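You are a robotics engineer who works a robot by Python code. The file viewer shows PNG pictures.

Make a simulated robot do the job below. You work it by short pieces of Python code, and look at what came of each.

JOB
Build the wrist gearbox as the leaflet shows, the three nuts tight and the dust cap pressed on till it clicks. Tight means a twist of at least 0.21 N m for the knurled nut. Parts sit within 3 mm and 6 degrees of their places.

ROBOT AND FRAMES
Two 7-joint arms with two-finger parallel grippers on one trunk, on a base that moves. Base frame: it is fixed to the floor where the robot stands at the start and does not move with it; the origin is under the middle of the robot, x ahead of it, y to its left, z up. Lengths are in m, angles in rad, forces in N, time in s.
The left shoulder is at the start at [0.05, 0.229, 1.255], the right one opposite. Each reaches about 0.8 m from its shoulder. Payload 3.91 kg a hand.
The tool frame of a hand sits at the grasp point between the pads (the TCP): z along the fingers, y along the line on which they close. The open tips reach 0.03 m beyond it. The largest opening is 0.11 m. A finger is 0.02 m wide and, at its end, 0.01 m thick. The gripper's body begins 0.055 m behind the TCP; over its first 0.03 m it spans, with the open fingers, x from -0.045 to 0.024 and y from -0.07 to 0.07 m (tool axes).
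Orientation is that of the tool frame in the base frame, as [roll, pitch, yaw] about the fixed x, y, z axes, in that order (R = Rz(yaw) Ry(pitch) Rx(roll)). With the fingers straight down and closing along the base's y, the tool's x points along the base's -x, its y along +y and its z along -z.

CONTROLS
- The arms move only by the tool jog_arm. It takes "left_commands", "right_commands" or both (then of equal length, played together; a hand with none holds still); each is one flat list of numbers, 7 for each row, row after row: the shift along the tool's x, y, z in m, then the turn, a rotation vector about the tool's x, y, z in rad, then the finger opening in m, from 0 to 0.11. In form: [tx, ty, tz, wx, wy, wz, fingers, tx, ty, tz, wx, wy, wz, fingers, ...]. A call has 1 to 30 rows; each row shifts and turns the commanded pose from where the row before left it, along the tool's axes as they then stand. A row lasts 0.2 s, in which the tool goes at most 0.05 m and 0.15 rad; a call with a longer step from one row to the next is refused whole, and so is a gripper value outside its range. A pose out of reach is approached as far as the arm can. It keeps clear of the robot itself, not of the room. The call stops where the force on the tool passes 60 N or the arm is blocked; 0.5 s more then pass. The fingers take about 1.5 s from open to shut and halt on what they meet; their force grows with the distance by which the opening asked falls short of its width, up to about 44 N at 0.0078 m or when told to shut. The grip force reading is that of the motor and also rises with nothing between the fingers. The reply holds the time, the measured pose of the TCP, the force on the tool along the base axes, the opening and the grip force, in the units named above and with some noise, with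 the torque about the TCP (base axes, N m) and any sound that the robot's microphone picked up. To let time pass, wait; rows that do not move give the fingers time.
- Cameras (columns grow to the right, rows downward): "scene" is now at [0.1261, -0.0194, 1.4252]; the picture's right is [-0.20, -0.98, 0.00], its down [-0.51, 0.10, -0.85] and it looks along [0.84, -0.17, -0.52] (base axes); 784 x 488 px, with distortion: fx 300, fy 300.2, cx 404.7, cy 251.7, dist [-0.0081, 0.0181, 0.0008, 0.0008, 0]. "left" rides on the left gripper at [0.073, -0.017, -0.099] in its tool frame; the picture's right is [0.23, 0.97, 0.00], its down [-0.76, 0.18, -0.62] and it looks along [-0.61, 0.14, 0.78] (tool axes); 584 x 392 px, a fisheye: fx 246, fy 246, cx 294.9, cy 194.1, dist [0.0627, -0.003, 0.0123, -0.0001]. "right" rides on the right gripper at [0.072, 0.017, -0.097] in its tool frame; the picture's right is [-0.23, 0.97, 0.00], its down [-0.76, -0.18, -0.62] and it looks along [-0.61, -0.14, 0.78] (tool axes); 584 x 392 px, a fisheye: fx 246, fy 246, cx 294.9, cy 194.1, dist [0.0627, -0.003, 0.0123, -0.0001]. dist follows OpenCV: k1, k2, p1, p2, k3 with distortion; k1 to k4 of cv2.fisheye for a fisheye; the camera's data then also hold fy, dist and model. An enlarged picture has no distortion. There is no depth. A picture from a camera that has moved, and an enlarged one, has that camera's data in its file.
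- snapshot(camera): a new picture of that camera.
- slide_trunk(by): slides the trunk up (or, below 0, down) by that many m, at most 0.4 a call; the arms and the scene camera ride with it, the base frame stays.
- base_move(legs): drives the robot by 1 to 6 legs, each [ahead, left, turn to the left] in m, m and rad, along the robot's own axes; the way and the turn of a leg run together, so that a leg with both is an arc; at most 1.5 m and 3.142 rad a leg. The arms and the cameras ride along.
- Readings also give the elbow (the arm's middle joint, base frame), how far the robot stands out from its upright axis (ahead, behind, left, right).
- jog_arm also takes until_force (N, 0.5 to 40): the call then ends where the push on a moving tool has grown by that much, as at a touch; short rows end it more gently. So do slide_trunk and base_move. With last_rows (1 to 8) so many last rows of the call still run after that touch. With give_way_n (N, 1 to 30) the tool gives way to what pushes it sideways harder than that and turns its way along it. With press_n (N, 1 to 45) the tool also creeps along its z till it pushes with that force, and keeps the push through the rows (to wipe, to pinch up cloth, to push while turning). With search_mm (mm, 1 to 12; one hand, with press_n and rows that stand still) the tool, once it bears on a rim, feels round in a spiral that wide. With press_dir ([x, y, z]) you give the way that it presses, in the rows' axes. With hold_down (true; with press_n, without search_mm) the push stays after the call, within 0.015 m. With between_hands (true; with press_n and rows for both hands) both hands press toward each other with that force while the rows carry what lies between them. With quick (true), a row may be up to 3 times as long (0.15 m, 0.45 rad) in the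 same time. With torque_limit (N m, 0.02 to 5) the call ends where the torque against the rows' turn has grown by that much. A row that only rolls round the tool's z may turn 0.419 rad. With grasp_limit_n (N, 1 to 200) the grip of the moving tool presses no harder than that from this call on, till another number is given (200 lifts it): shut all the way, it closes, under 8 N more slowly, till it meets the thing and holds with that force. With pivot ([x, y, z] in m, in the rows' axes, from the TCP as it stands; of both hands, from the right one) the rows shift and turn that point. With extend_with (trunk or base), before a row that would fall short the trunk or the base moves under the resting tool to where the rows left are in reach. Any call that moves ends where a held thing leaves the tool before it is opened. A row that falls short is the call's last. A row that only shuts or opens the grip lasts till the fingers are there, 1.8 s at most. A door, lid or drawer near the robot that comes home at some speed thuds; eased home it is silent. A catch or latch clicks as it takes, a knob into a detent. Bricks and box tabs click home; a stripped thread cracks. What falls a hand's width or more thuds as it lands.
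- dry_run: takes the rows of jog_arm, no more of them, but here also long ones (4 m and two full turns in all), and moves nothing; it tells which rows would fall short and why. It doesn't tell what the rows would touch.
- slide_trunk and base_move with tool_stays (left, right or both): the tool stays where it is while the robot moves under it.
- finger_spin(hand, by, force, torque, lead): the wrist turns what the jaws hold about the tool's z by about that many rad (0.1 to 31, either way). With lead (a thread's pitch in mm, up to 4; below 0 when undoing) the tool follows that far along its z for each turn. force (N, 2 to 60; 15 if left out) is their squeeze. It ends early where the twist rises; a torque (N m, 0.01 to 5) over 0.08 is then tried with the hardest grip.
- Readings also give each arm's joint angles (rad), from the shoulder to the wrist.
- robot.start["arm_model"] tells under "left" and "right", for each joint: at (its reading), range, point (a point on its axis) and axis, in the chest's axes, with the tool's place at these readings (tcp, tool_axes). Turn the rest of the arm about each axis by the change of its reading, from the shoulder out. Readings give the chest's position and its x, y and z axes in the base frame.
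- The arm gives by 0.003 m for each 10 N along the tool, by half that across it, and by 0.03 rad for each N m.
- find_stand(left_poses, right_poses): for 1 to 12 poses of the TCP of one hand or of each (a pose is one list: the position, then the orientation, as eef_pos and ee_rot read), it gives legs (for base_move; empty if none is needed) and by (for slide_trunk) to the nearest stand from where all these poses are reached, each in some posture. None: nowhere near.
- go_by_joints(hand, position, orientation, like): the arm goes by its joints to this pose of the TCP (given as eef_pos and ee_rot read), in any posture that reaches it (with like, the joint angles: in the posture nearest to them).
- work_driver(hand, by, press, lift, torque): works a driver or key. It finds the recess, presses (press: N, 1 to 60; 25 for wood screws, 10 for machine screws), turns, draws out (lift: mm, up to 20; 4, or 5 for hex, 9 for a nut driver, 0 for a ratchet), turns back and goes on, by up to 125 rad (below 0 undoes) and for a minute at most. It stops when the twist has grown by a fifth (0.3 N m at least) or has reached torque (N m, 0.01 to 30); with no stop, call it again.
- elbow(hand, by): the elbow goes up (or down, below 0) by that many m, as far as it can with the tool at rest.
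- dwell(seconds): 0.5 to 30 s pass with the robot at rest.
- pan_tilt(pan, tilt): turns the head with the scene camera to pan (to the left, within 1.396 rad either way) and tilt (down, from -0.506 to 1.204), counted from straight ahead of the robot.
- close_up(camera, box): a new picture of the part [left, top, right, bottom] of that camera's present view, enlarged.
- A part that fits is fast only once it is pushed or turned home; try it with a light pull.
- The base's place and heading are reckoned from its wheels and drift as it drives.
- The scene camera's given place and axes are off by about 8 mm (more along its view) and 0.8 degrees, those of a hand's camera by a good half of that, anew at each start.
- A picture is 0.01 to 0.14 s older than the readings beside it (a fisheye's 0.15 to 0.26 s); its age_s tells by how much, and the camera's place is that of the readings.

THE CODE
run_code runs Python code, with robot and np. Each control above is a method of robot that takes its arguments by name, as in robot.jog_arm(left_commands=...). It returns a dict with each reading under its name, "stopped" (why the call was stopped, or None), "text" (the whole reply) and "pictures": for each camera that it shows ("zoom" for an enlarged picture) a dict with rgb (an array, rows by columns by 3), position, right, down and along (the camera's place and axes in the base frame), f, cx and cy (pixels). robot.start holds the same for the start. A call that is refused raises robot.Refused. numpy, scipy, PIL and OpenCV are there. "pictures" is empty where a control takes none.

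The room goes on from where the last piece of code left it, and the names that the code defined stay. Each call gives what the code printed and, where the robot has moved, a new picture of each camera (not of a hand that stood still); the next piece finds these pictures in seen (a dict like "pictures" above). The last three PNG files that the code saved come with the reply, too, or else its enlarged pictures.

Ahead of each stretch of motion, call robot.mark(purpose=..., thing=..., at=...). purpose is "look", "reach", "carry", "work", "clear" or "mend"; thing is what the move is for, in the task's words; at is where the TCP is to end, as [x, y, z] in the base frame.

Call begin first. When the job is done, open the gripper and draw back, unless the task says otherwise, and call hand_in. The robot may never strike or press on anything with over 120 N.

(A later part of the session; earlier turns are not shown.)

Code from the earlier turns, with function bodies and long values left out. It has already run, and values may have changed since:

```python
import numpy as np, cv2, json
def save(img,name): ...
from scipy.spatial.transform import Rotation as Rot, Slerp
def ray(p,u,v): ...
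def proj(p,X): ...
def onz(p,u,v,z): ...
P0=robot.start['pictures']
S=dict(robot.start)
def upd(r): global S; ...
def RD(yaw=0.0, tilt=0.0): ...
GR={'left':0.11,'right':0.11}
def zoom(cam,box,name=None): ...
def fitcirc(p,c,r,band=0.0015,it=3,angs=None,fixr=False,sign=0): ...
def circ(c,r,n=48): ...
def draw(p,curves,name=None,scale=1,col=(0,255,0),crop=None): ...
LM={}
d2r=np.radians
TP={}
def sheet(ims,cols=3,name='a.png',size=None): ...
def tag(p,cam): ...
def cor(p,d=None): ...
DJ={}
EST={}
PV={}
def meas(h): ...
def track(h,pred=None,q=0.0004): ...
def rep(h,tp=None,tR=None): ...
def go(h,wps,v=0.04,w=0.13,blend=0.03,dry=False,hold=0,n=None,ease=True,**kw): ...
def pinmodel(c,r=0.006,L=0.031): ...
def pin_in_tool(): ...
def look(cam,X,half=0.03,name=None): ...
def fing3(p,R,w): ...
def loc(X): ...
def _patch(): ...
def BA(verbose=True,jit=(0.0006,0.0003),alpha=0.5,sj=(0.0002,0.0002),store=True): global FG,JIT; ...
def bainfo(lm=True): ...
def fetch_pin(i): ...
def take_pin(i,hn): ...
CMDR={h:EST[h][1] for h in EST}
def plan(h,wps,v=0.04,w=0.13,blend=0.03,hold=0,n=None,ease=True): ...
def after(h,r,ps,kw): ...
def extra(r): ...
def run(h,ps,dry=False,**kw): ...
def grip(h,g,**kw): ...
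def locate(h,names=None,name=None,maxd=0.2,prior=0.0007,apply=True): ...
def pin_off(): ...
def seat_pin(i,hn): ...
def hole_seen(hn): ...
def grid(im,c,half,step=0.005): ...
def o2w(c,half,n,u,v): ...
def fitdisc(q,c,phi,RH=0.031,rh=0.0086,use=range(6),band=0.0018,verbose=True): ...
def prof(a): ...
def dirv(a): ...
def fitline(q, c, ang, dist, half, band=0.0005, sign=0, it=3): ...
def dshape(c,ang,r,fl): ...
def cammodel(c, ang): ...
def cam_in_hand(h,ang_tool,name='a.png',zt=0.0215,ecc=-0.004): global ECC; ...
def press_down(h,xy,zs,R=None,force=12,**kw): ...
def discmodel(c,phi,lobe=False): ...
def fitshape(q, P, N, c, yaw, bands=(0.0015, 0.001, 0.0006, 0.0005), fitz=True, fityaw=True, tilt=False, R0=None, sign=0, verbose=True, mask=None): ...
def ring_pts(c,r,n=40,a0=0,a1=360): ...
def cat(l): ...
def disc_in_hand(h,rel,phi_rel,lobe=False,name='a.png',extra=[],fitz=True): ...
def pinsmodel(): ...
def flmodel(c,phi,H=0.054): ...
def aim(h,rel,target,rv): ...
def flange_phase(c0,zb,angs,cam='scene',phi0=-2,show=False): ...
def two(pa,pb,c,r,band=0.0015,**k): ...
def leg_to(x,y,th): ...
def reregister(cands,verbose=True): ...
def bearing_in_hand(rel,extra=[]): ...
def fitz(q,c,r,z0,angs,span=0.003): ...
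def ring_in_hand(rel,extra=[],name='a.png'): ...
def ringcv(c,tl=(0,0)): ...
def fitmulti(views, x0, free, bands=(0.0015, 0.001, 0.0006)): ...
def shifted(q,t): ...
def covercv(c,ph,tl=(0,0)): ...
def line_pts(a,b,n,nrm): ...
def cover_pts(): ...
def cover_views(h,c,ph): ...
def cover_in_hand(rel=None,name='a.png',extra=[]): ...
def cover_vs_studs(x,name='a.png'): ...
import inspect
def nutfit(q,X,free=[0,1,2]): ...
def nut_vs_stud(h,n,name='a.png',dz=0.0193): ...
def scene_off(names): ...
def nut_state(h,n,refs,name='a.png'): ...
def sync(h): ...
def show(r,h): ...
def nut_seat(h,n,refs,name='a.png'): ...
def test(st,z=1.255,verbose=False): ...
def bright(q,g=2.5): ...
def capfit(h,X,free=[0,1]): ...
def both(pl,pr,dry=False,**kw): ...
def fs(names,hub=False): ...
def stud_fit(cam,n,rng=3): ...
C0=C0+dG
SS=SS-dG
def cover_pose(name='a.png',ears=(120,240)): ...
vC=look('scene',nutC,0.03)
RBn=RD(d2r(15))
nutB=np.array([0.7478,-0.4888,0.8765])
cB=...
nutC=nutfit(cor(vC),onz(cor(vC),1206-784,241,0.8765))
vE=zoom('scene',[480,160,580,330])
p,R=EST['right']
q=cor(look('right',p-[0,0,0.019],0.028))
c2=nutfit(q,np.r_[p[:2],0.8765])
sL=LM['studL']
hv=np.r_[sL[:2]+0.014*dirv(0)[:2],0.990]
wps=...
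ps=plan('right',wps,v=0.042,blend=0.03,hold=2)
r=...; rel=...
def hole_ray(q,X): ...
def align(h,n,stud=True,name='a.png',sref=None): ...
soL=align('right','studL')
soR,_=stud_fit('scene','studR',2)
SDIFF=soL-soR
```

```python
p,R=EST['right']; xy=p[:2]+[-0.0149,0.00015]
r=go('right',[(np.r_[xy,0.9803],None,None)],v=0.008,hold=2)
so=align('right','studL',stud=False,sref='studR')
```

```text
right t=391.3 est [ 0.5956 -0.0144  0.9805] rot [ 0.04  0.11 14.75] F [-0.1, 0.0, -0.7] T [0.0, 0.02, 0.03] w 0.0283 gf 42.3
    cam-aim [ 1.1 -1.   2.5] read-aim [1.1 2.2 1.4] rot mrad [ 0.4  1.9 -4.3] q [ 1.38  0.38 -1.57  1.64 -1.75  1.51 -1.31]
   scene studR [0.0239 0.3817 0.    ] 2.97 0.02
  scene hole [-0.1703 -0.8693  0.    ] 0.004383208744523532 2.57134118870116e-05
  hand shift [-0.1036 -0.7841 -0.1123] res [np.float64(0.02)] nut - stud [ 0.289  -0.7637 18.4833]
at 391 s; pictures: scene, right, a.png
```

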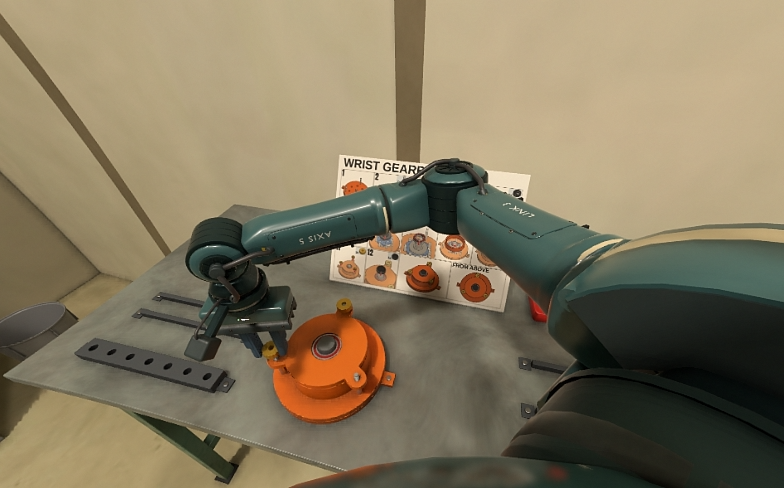

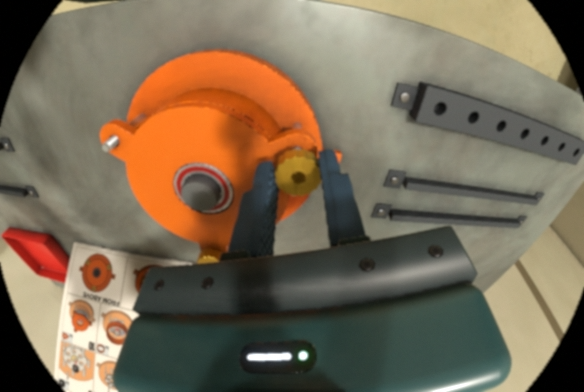

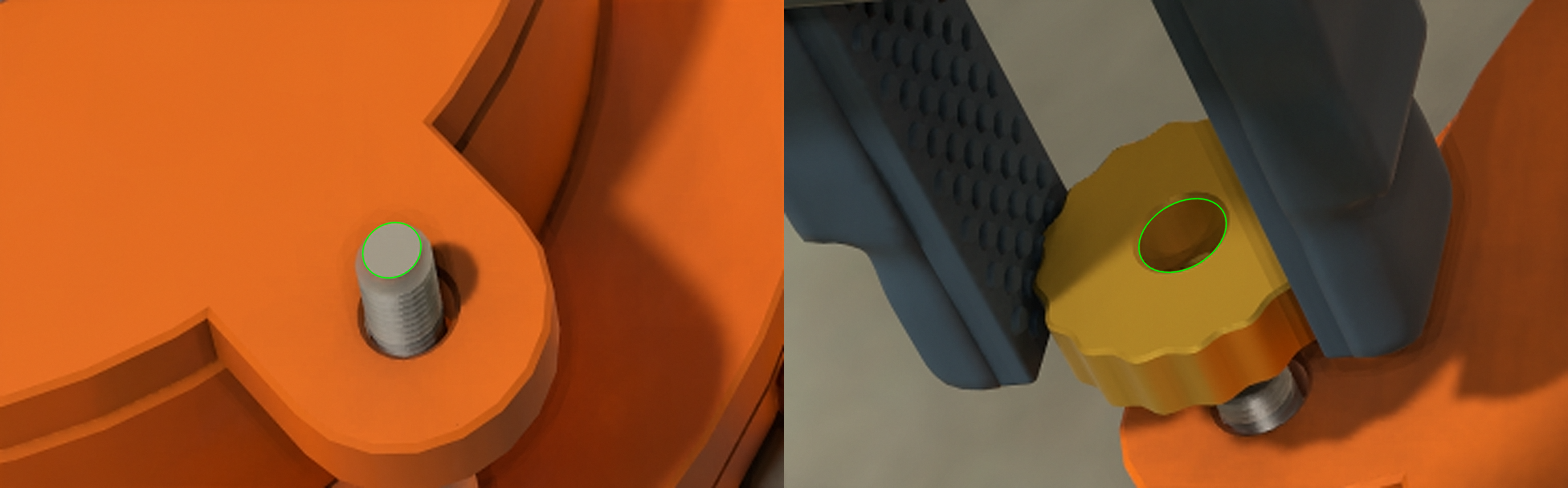

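```python
def start_thread(h,n,corr,turn):
    p,R=EST[h]; d=R.inv().apply([corr[0],corr[1],0])
    robot.mark(purpose='work',thing='knurled nut',at=[float(LM[n][0]),float(LM[n][1]),0.9645])
    k=int((turn-0.3)/0.3)
    rows=[d[0],d[1],0,0,0,0,0.018]+[0,0,0,0,0,0,0.018]*3+[0,0,0,0,0,0.15,0.018]+[0,0,0,0,0,0.3,0.018]*k+[0,0,0,0,0,0.15,0.018]+[0,0,0,0,0,0,0.018]*2
    r=upd(robot.jog_arm(**{h+'_commands':[float(x) for x in rows]},press_n=6,pivot=[float(rel[0]),float(rel[1]),0.025],torque_limit=0.3))
    show(r,h); print(S[h+'_mean force']); sync(h)
    p,R=EST[h]; X=p+R.apply(rel); print('bottom below tip mm',(0.9423-(X[2]-0.016))*1000)
    sheet([look(h,X,0.026)['rgb'],look('scene',X,0.03)['rgb']],2)
print(S['right_joint angles'])
start_thread('right','studL',[-0.00045,0.00055],3.95)
```

```text
[1.379, 0.379, -1.571, 1.639, -1.752, 1.51, -1.314]
right t 395.5 read [ 0.5973 -0.0134  0.9704] yaw [  0.    0.1 151.1] F [1.0, -6.3, 4.9] T [0.06, -0.2, 0.02] w 0.028 gf 42.3 q7 2.512 allow [0.698, -5.585]
[1.5, -6.32, 5.86]
bottom below tip mm 7.158605446263122
at 396 s; pictures: scene, right, a.png
```

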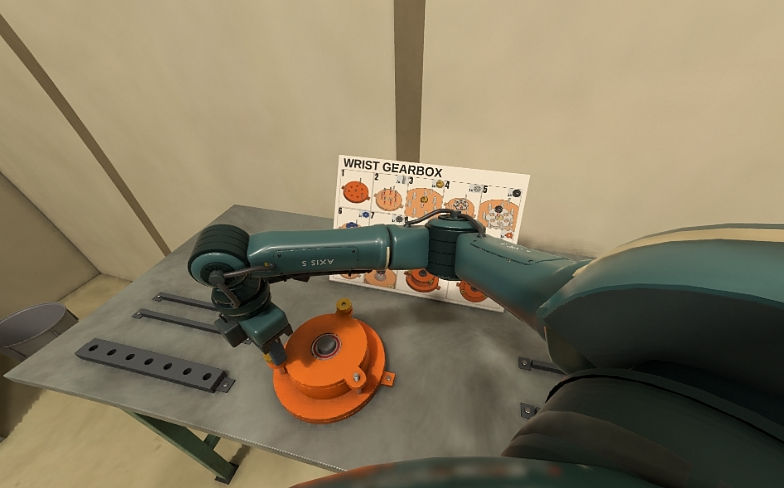

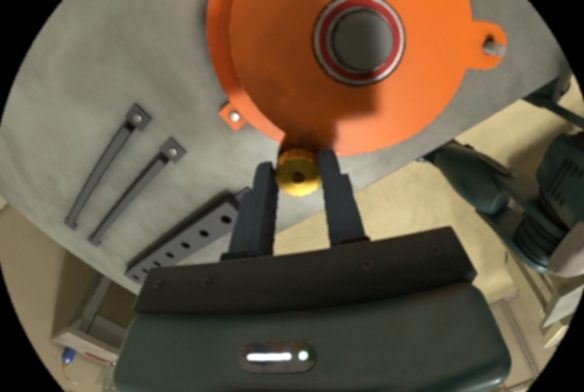

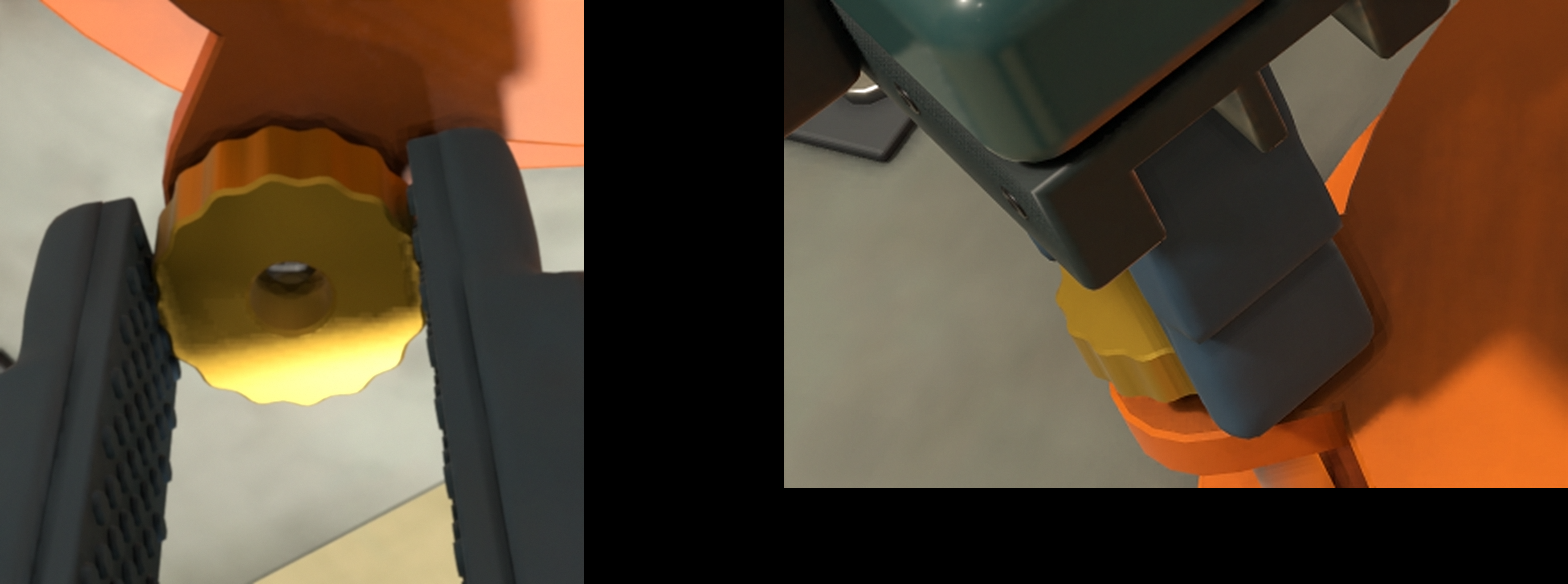

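```python
def spin(h,by,tq=0.35):
    r=upd(robot.finger_spin(hand=h,by=by,lead=1.25,torque=tq,force=15)); show(r,h); sync(h); GR[h]=S[h+'_gripper_width']; return r
r=spin('right',31)
p,R=EST['right']; X=np.r_[LM['studL'][:2],0.9451]
sheet([look('right',X,0.026)['rgb'],look('scene',X,0.03)['rgb'],look('scene',LM['studR'],0.03)['rgb']],2)
```

```text
>> None | fingers rolled: 16.057 / strokes: 6
right t 453.9 read [ 0.5958 -0.0139  0.9667] yaw [ -0.    0.  130.4] F [-0.2, -0.1, -0.4] T [0.02, 0.01, 0.0] w 0.0449 gf 0.0 q7 2.864 allow [0.698, -5.585]
at 454 s; pictures: scene, right, a.png
```

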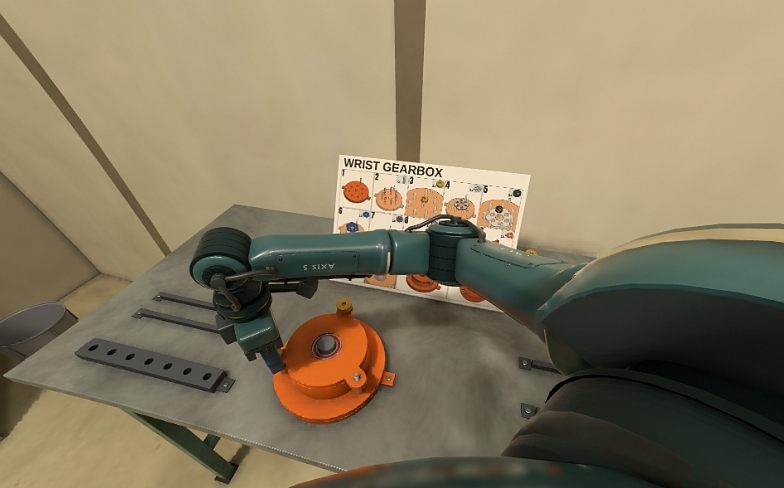

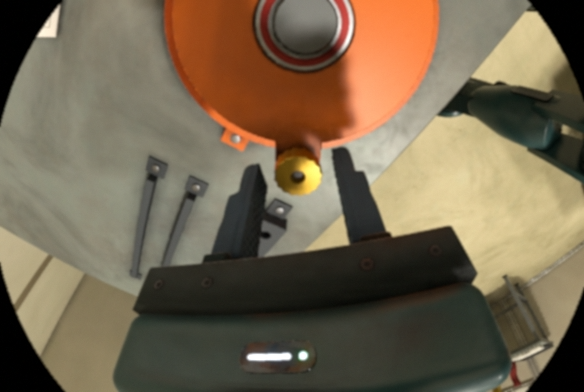

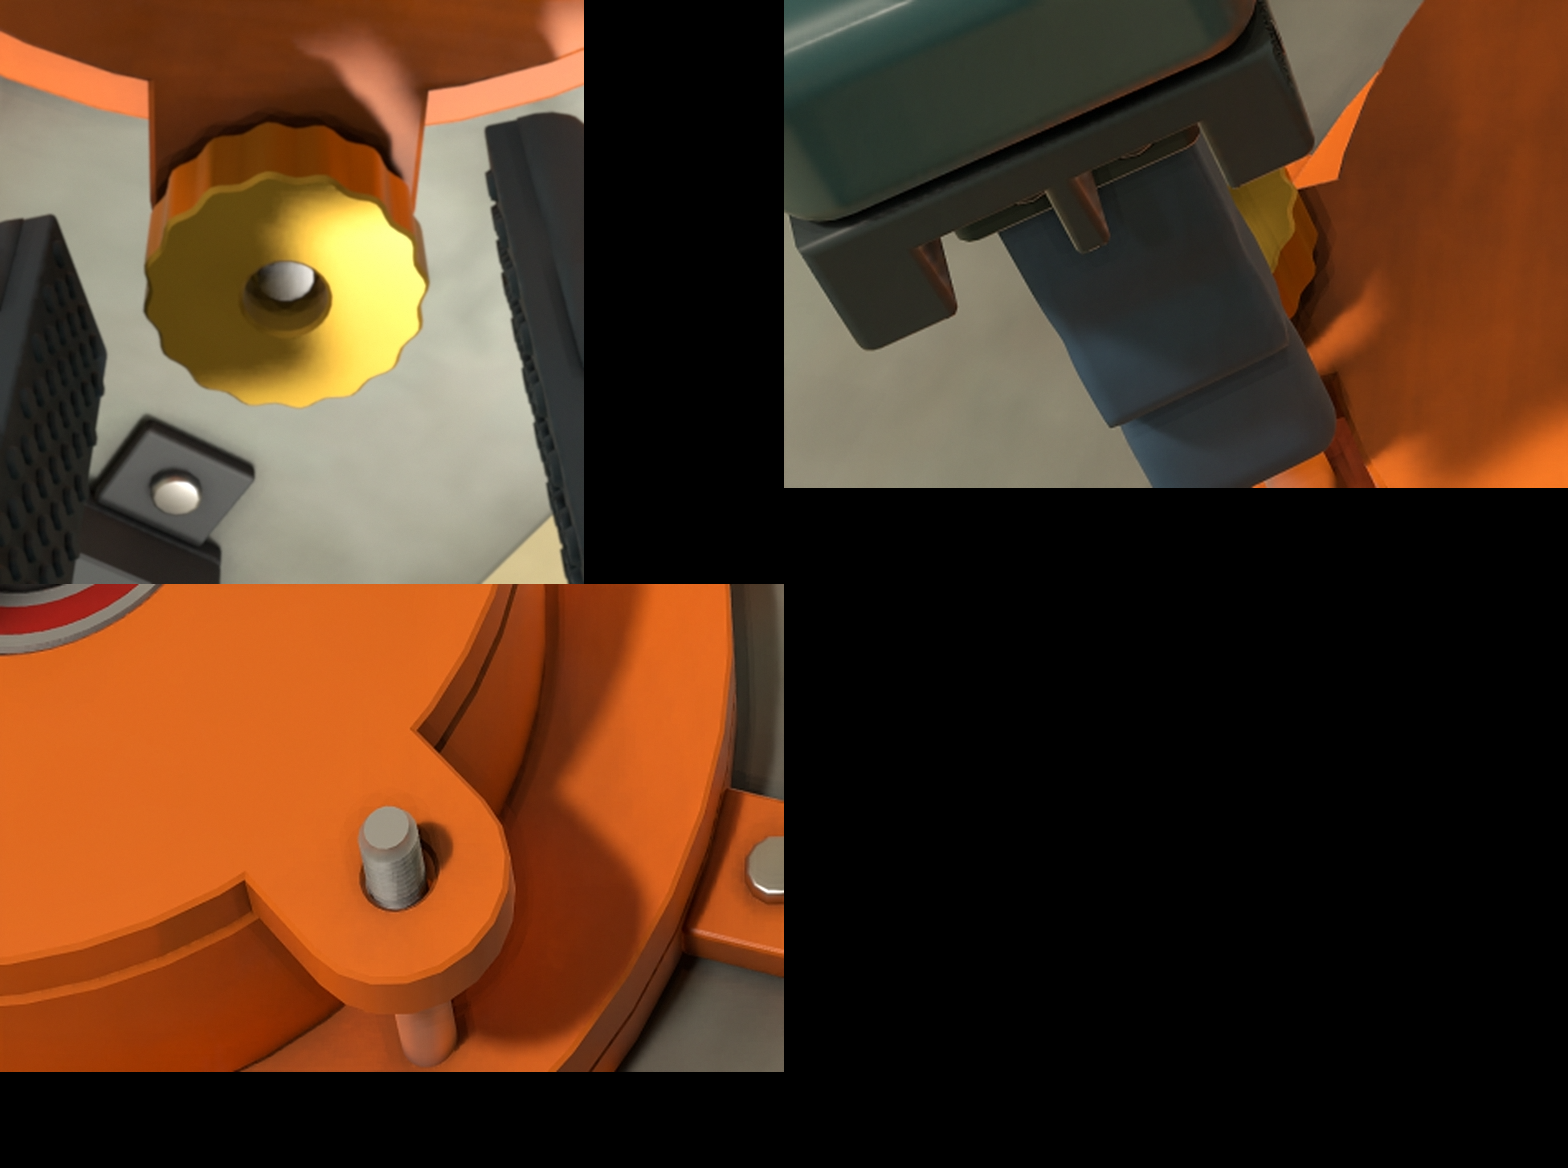

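```python
r=spin('right',18)
p,R=EST['right']; X=np.r_[LM['studL'][:2],0.9451]
sheet([look('right',X,0.026)['rgb'],look('scene',[*(C0[:2]+0.072*dirv(200)[:2]),0.92],0.04)['rgb'],look('scene',LM['studR'],0.03)['rgb'],look('scene',LM['studF'],0.03)['rgb']],2)
```

```text
>> the twist at the wrist rose to the torque asked for | fingers rolled: 6.894 / strokes: 5 / stopped: the twist at the wrist rose to the torque asked for
right t 498.2 read [ 0.5965 -0.0132  0.9647] yaw [ -0.1  -0.2 -91. ] F [-0.2, 0.2, -0.2] T [0.0, 0.01, 0.02] w 0.0451 gf 0.1 q7 0.504 allow [0.698, -5.585]
at 498 s; pictures: scene, right, a.png
```

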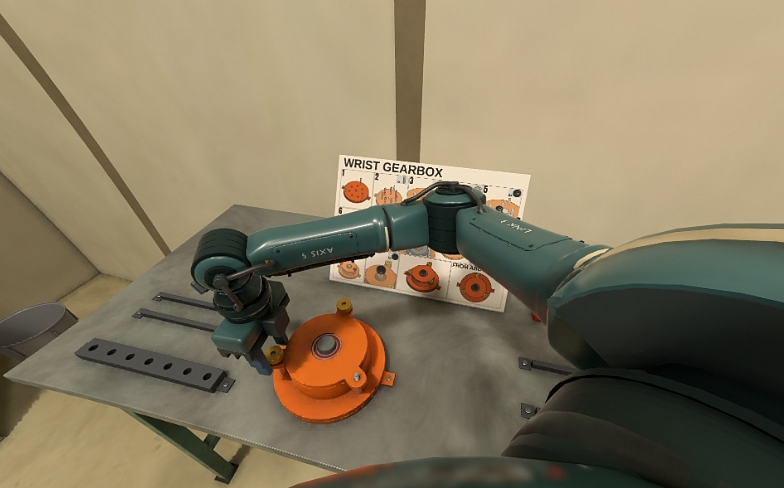

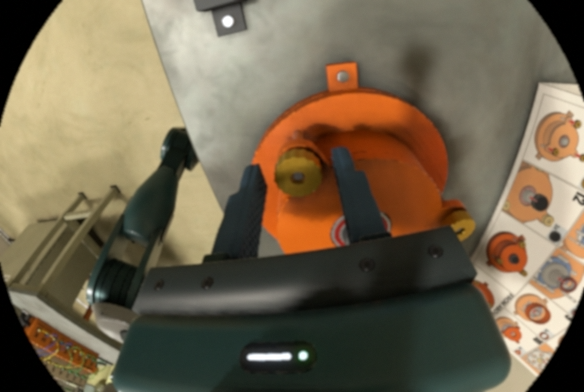

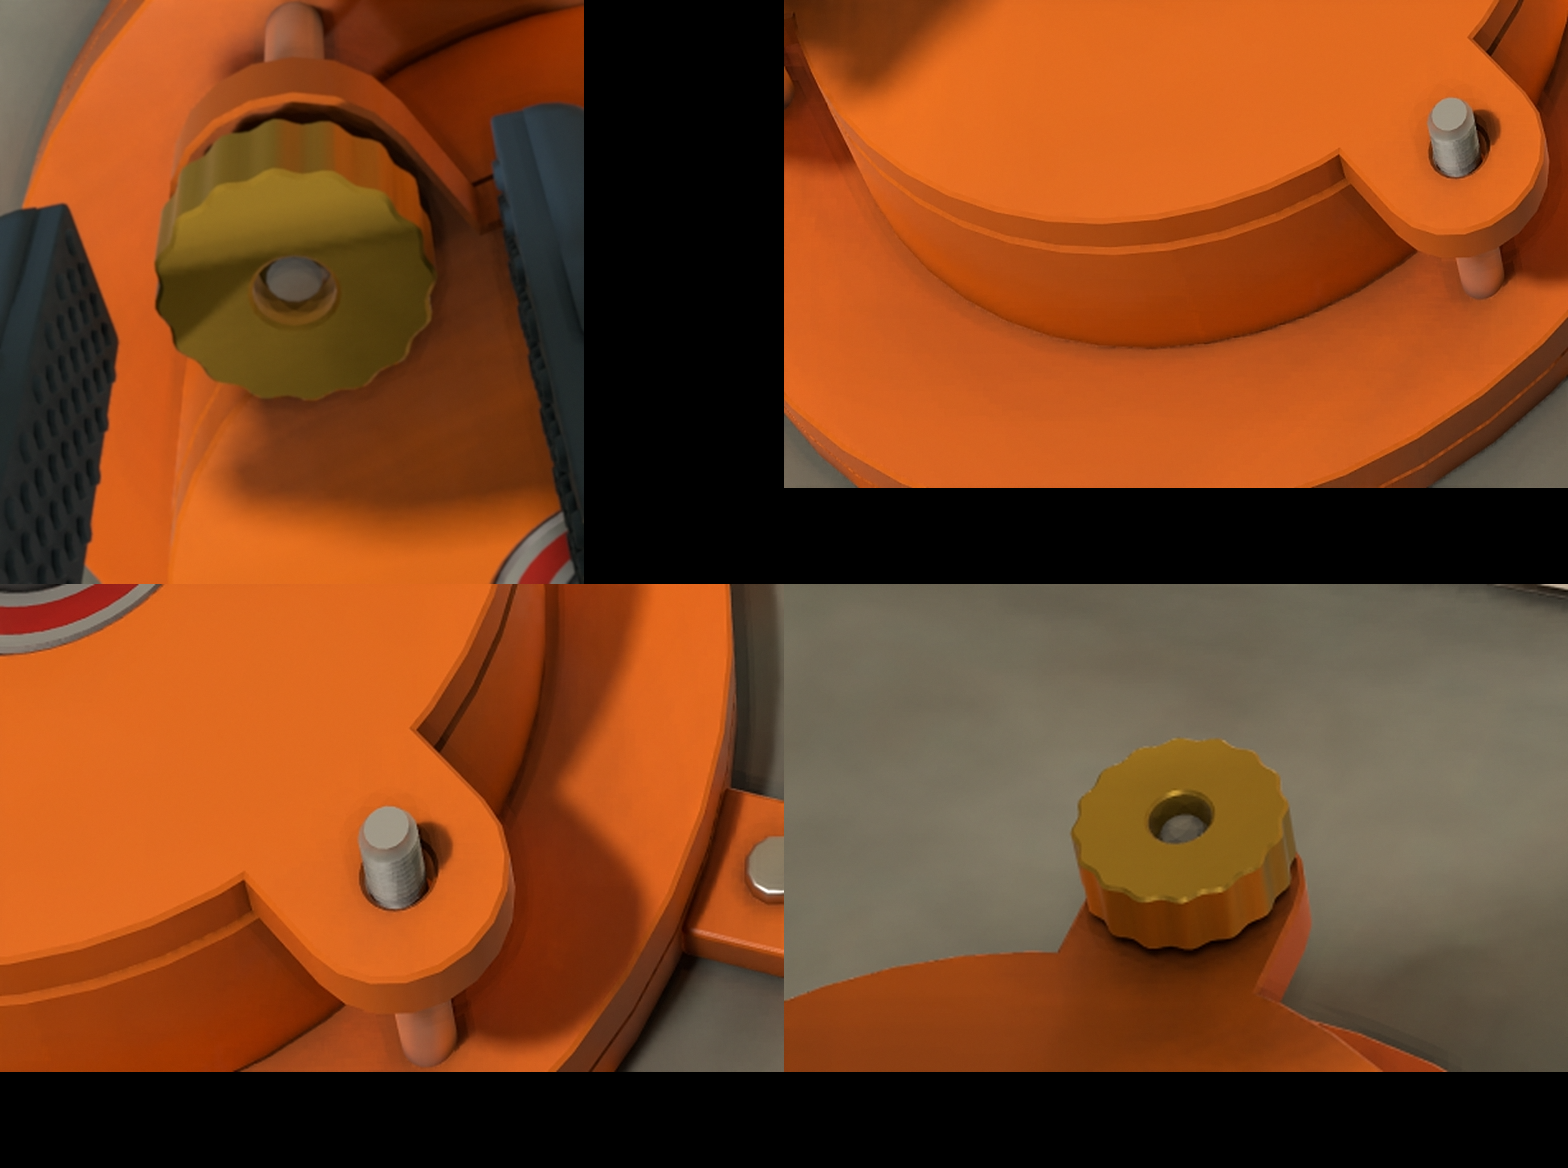

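```python
qs=P0['scene']; print('nbr leaflet',onz(qs,666,280,0.855),onz(qs,624,255,0.855))
sp=cor(tag(robot.snapshot(camera='scene')['pictures']['scene'],'scene')); print('leaflet foot',onz(sp,504,312,0.8605),onz(sp,330,281,0.8605))
save(vE['rgb'],'a.png')
p,R=EST['right']; y0=np.degrees((R*RD().inv()).as_euler('xyz'))[2]
RCn=RD(d2r(-262))
wps=[(p+[0.002,-0.002,0.03],RD(d2r(y0-4)),0.046),(np.array([0.72,-0.29,1.01]),RD(d2r(-175)),0.046),(np.array([0.84,-0.565,1.0]),RD(d2r(-255)),0.046),(np.array([0.96,-0.56,0.965]),RCn,None),(np.array([1.018,-0.538,0.928]),RCn,0.046)]
ps=plan('right',wps,v=0.045,w=0.148,blend=0.04,hold=2); print(len(ps))
print(np.array([np.r_[a,np.degrees((b*RD().inv()).as_euler('xyz'))[2]] for a,b,c_ in ps]).round(3))
if len(ps)<=30: r=run('right',ps,dry=True)
```

```text
nbr leaflet [ 0.7124 -0.9749  0.855 ] [ 0.8645 -0.9673  0.855 ]
leaflet foot [ 0.8181 -0.4298  0.8605] [ 0.8476 -0.0097  0.8605]
28
[[   0.597   -0.015    0.983  -93.349]
 [   0.604   -0.03     0.996  -99.305]
 [   0.617   -0.059    0.997 -107.618]
 [   0.63    -0.087    0.999 -115.932]
 [   0.642   -0.116    1.001 -124.246]
 [   0.655   -0.144    1.002 -132.56 ]
 [   0.668   -0.173    1.004 -140.874]
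 [   0.681   -0.201    1.005 -149.187]
 [   0.693   -0.23     1.007 -157.501]
 [   0.706   -0.258    1.008 -165.815]
 [   0.719   -0.287    1.009 -174.129]
 [   0.731   -0.316    1.009  177.558]
 [   0.744   -0.344    1.008  169.244]
 [   0.756   -0.373    1.007  160.93 ]
 [   0.769   -0.401    1.006  152.616]
 [   0.781   -0.43     1.005  144.302]
 [   0.794   -0.458    1.004  135.989]
 [   0.806   -0.487    1.003  127.675]
 [   0.818   -0.516    1.002  119.361]
 [   0.831   -0.544    1.001  111.047]
 [   0.855   -0.561    0.995  104.327]
 [   0.894   -0.563    0.984  101.858]
 [   0.936   -0.561    0.972   99.39 ]
 [   0.975   -0.554    0.955   98.   ]
 [   1.004   -0.543    0.937   98.   ]
 [   1.018   -0.538    0.928   98.   ]
 [   1.018   -0.538    0.928   98.   ]
 [   1.018   -0.538    0.928   98.   ]]
28 rows every row is in reach
at 498 s; pictures: scene, a.png
```

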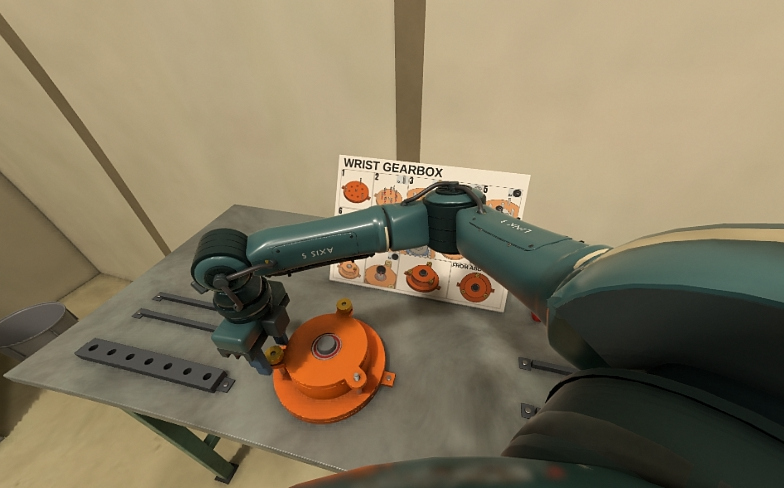

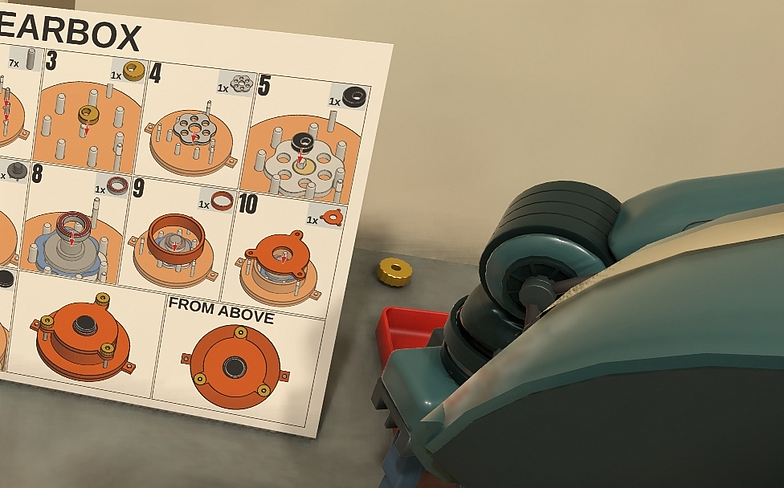

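```python
robot.mark(purpose='reach',thing='knurled nut',at=[float(nutC[0]),float(nutC[1]),0.8958])
r=run('right',ps); print(S['right_elbow'])
qh=cor(look('right',nutC,0.026)); cC=nutfit(qh,nutC)
ql=cor(tag(robot.snapshot(camera='right')['pictures']['right'],'right'))
ed=np.array([[0.8181,-0.4298,0.8605],[1.01,-0.445,0.8605]])
sheet([draw(qh,[circ(cC,0.00436),circ(cC,0.015)]),draw(ql,[np.linspace(*ed,20)]),look('scene',[0.98,-0.5,1.0],0.15)['rgb']],2)
```

```text
right t=503.9 est [ 1.0208 -0.5363  0.9286] rot [ 0.04  0.34 98.26] F [-0.5, 0.7, 0.1] T [-0.01, -0.03, -0.01] w 0.0451 gf 0.0
    cam-aim [2.  0.8 1. ] read-aim [3.7 2.5 0.1] rot mrad [-3.6  4.   4.5] q [ 1.06  1.29 -1.42  0.68 -1.39  1.26  1.59]
[0.7384, -0.5632, 1.2076]
  multi [ 1.0253 -0.5169  0.8765] rot deg [0. 0. 0.] med 0.042 n 40
  hole [ 1.0253 -0.5167  0.8765] 4.69 0.036 outer [ 1.0254 -0.5167  0.8765] 13.91
at 504 s; pictures: scene, right, a.png
```

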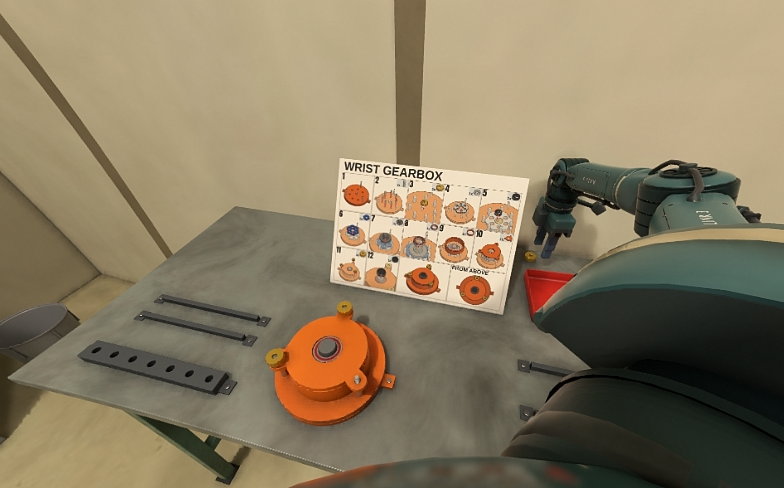

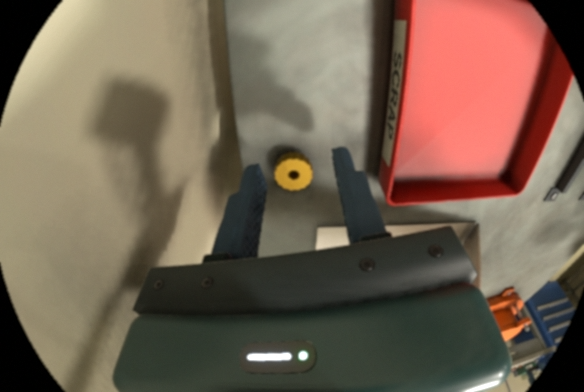

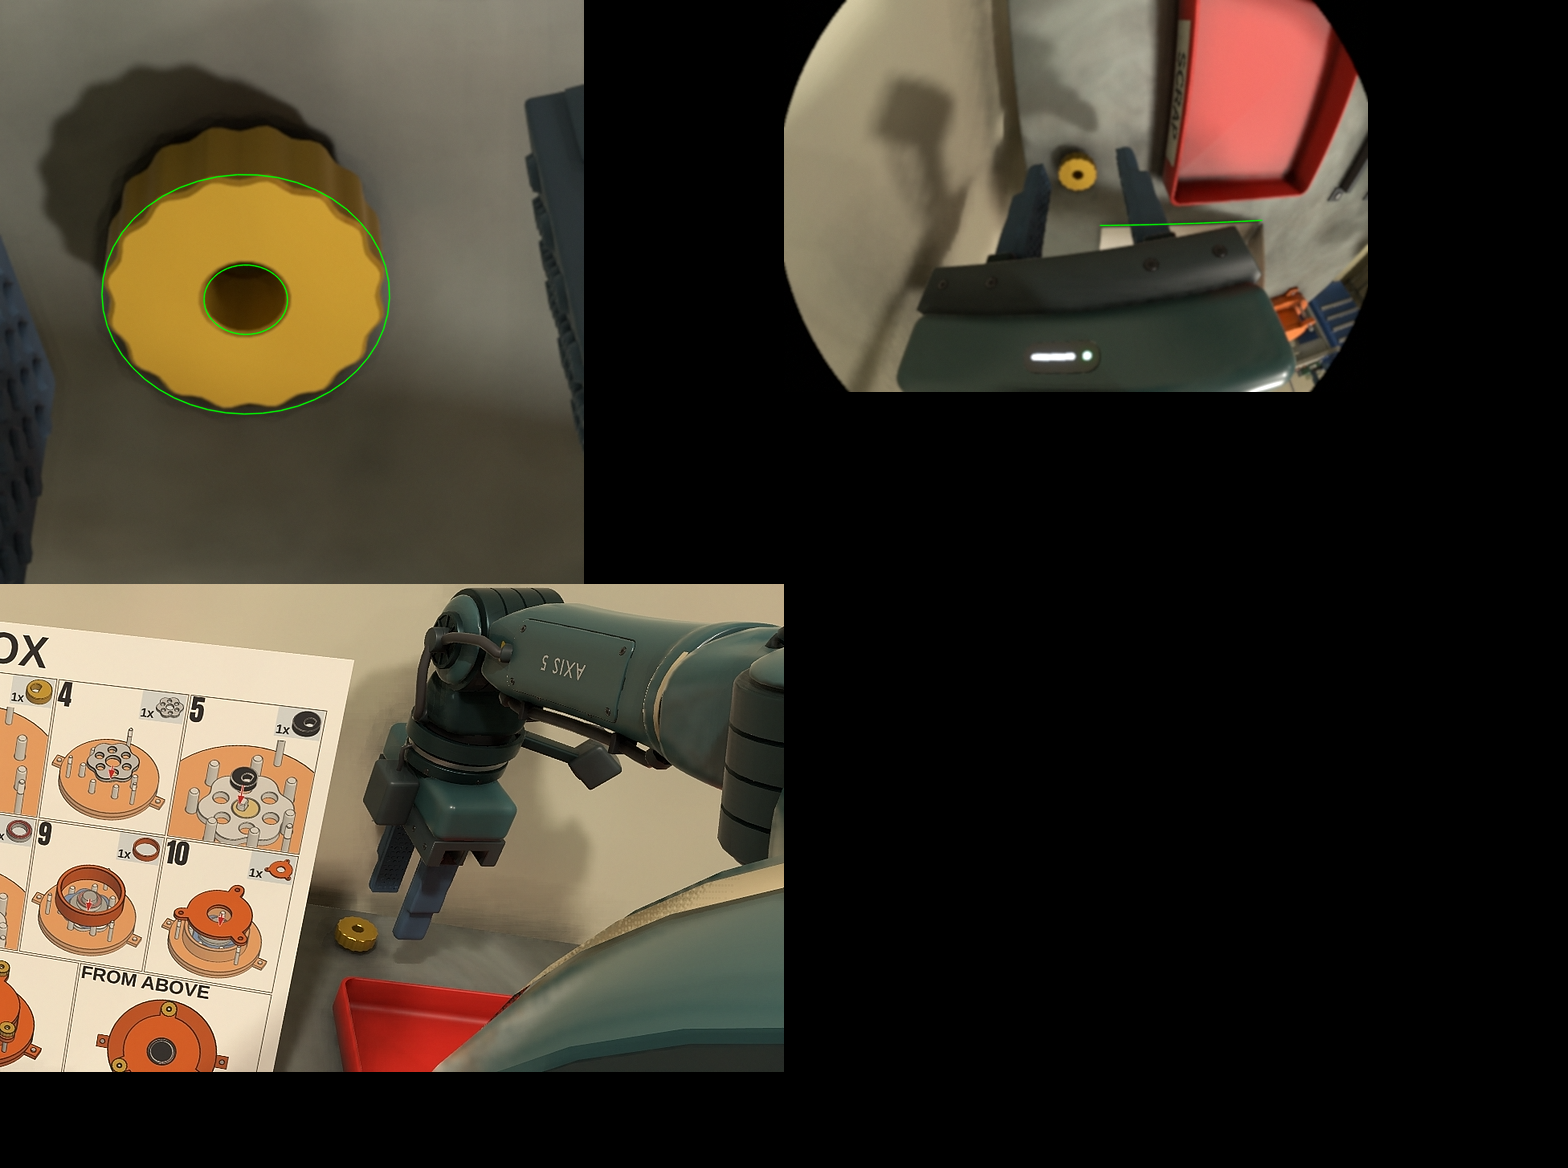

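```python
z=cor(zoom('right',[340,100,460,220])); z2=cor(zoom('scene',[60,230,200,330])); z3=cor(zoom('right',[150,0,300,200]))
sheet([z['rgb'],z2['rgb'],z3['rgb']],2)
print('tray',onz(ql,388,200,0.88),onz(ql,396,60,0.88),'foot',onz(ql,381,170,0.8605))
print('table edge',onz(ql,231,100,0.8605),onz(ql,226,10,0.8605))
sp=cor(tag(robot.snapshot(camera='scene')['pictures']['scene'],'scene')); print('room corner',onz(sp,101,275,0.0))
```

```text
tray [ 0.9484 -0.4883  0.88  ] [ 0.9557 -0.5995  0.88  ] foot [ 0.9514 -0.5059  0.8605]
table edge [ 1.0655 -0.5756  0.8605] [ 1.0578 -0.6371  0.8605]
room corner [1.4468 1.9133 0.    ]
at 504 s; pictures: a.png
```

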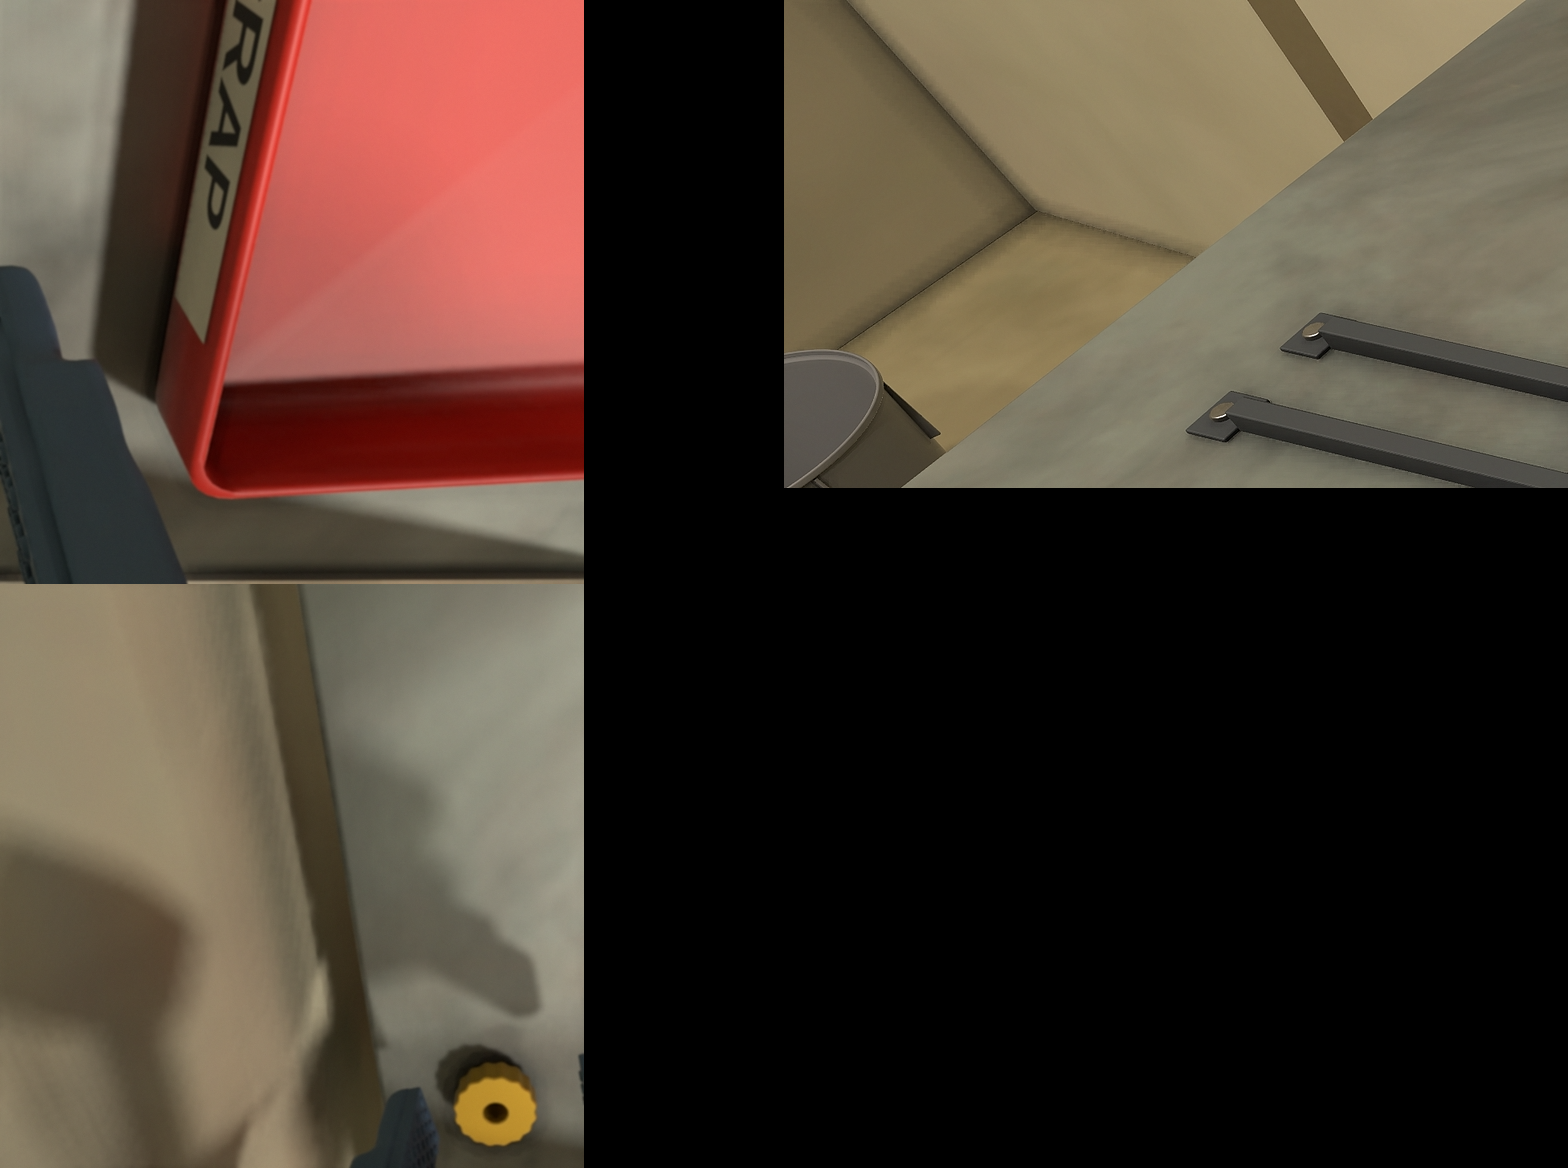

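```python
a_,b_=onz(z2,252,211,0.0),onz(z2,412,258,0.0); print(a_,b_,'wall x at nut',a_[0]+(b_[0]-a_[0])/(b_[1]-a_[1])*(-0.517-a_[1]))
Rc=RD(d2r(-262)); CMDR['right']=Rot.from_rotvec([-0.0036*0.7,0.004*0.7,0.003])*CMDR['right']
g=np.array([1.0250,-0.5169,0.8960])
r=go('right',[(np.array([g[0],g[1]-0.001,0.914]),Rc,0.044),(g,Rc,0.040)],v=0.012,blend=0.006,hold=1,until_force=10)
if not r['stopped']:
    p,R=EST['right']; q=cor(look('right',p-[0,0,0.019],0.028)); c2=nutfit(q,np.r_[p[:2],0.8765]); rel=R.inv().apply(c2-p); print('nut in tool',rel*1000)
    sheet([draw(q,[circ(c2,0.00436),circ(c2,0.015)]),look('scene',[0.98,-0.5,0.97],0.13)['rgb']],2)
```

```text
[1.4594 1.9213 0.    ] [1.4168 1.6346 0.    ] wall x at nut 1.0965694154637462
right t=506.0 est [ 1.0247 -0.5177  0.8961] rot [-0.34 -0.1  98.11] F [-0.3, 0.0, -0.3] T [0.02, -0.01, -0.01] w 0.0405 gf 0.0
    cam-aim [-0.9 -1.9 -0.1] read-aim [-0.4 -1.   0.7] rot mrad [-2.3 -4.9  2. ] q [ 1.01  1.19 -1.41  0.57 -1.36  1.2   1.57]
  multi [ 1.0234 -0.5189  0.8765] rot deg [0. 0. 0.] med 0.106 n 40
  hole [ 1.0235 -0.5189  0.8765] 4.62 0.033 outer [ 1.0236 -0.5193  0.8765] 13.9
nut in tool [ 0.9694  1.3982 19.6428]
at 506 s; pictures: scene, right, a.png
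```

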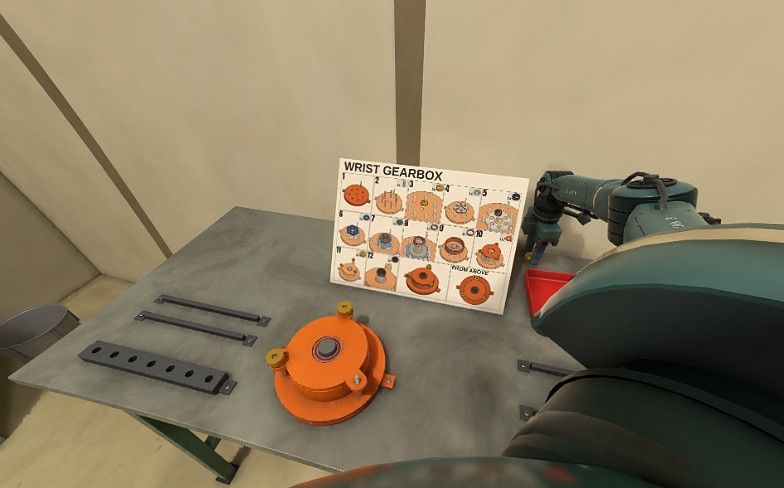

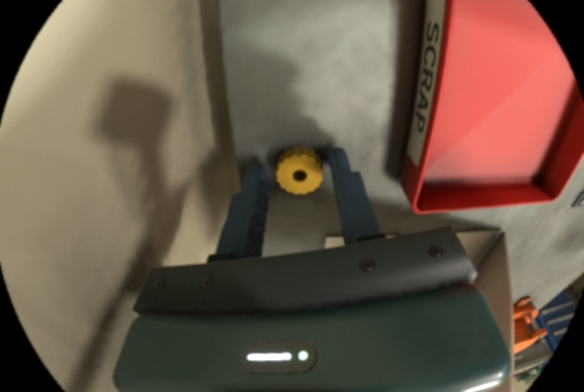

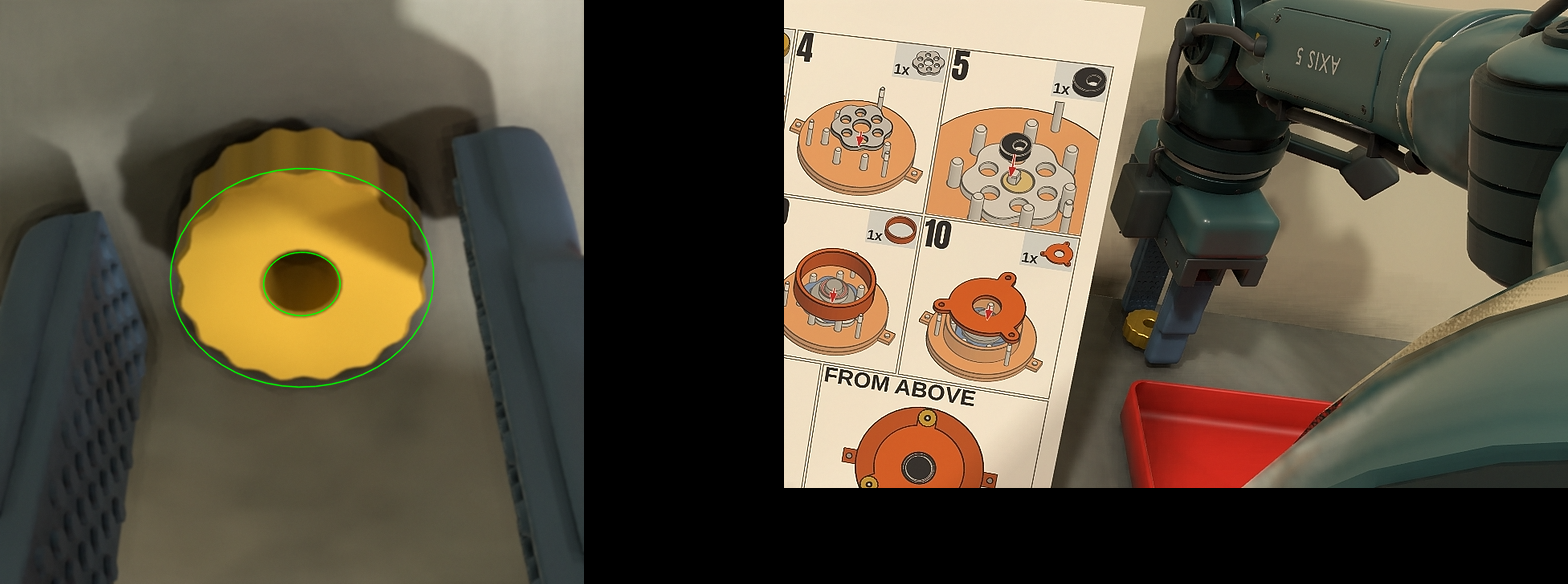

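```python
p,R=EST['right']; t=p+[-0.0011,0,-0.0015]
r=run('right',[(t,CMDR['right'],0.036),(t,CMDR['right'],0.018),(t,CMDR['right'],0.018)])
p,R=EST['right']; q=cor(look('right',p-[0,0,0.019],0.028))
def nut3(q,X):
    # centre and depth from the outline's size (mean radius 14.2 mm in the grip)
    for i in range(3):
        c,r_,e,E=fitcirc(q,X,0.0142,band=0.0013); o=q['position']; X=o+(c-o)*(0.0142/r_)**0.7
    c,rh,e=hole_ray(q,X); print('  r',r_,rh,e); return c
c2=nut3(q,np.r_[p[:2],p[2]-0.02]); rel=R.inv().apply(c2-p); print('nut in tool',rel*1000)
sheet([draw(q,[circ(c2,0.00436),circ(c2,0.015)])],2)
```

```text
right t=506.9 est [ 1.0235 -0.5174  0.895 ] rot [-0.25 -0.13 98.1 ] F [1.1, 0.2, 1.1] T [0.02, -0.01, 0.01] w 0.0281 gf 42.6
    cam-aim [-0.5  0.7  1.4] read-aim [0.3 0.9 0.7] rot mrad [-1.  -4.2  1.8] q [ 1.01  1.2  -1.42  0.58 -1.36  1.2   1.58]
  r 0.01421013201224479 0.0043259118435851045 2.1173183562228984e-05
nut in tool [ 0.0979  0.1604 19.217 ]
at 507 s; pictures: scene, right, a.png
```

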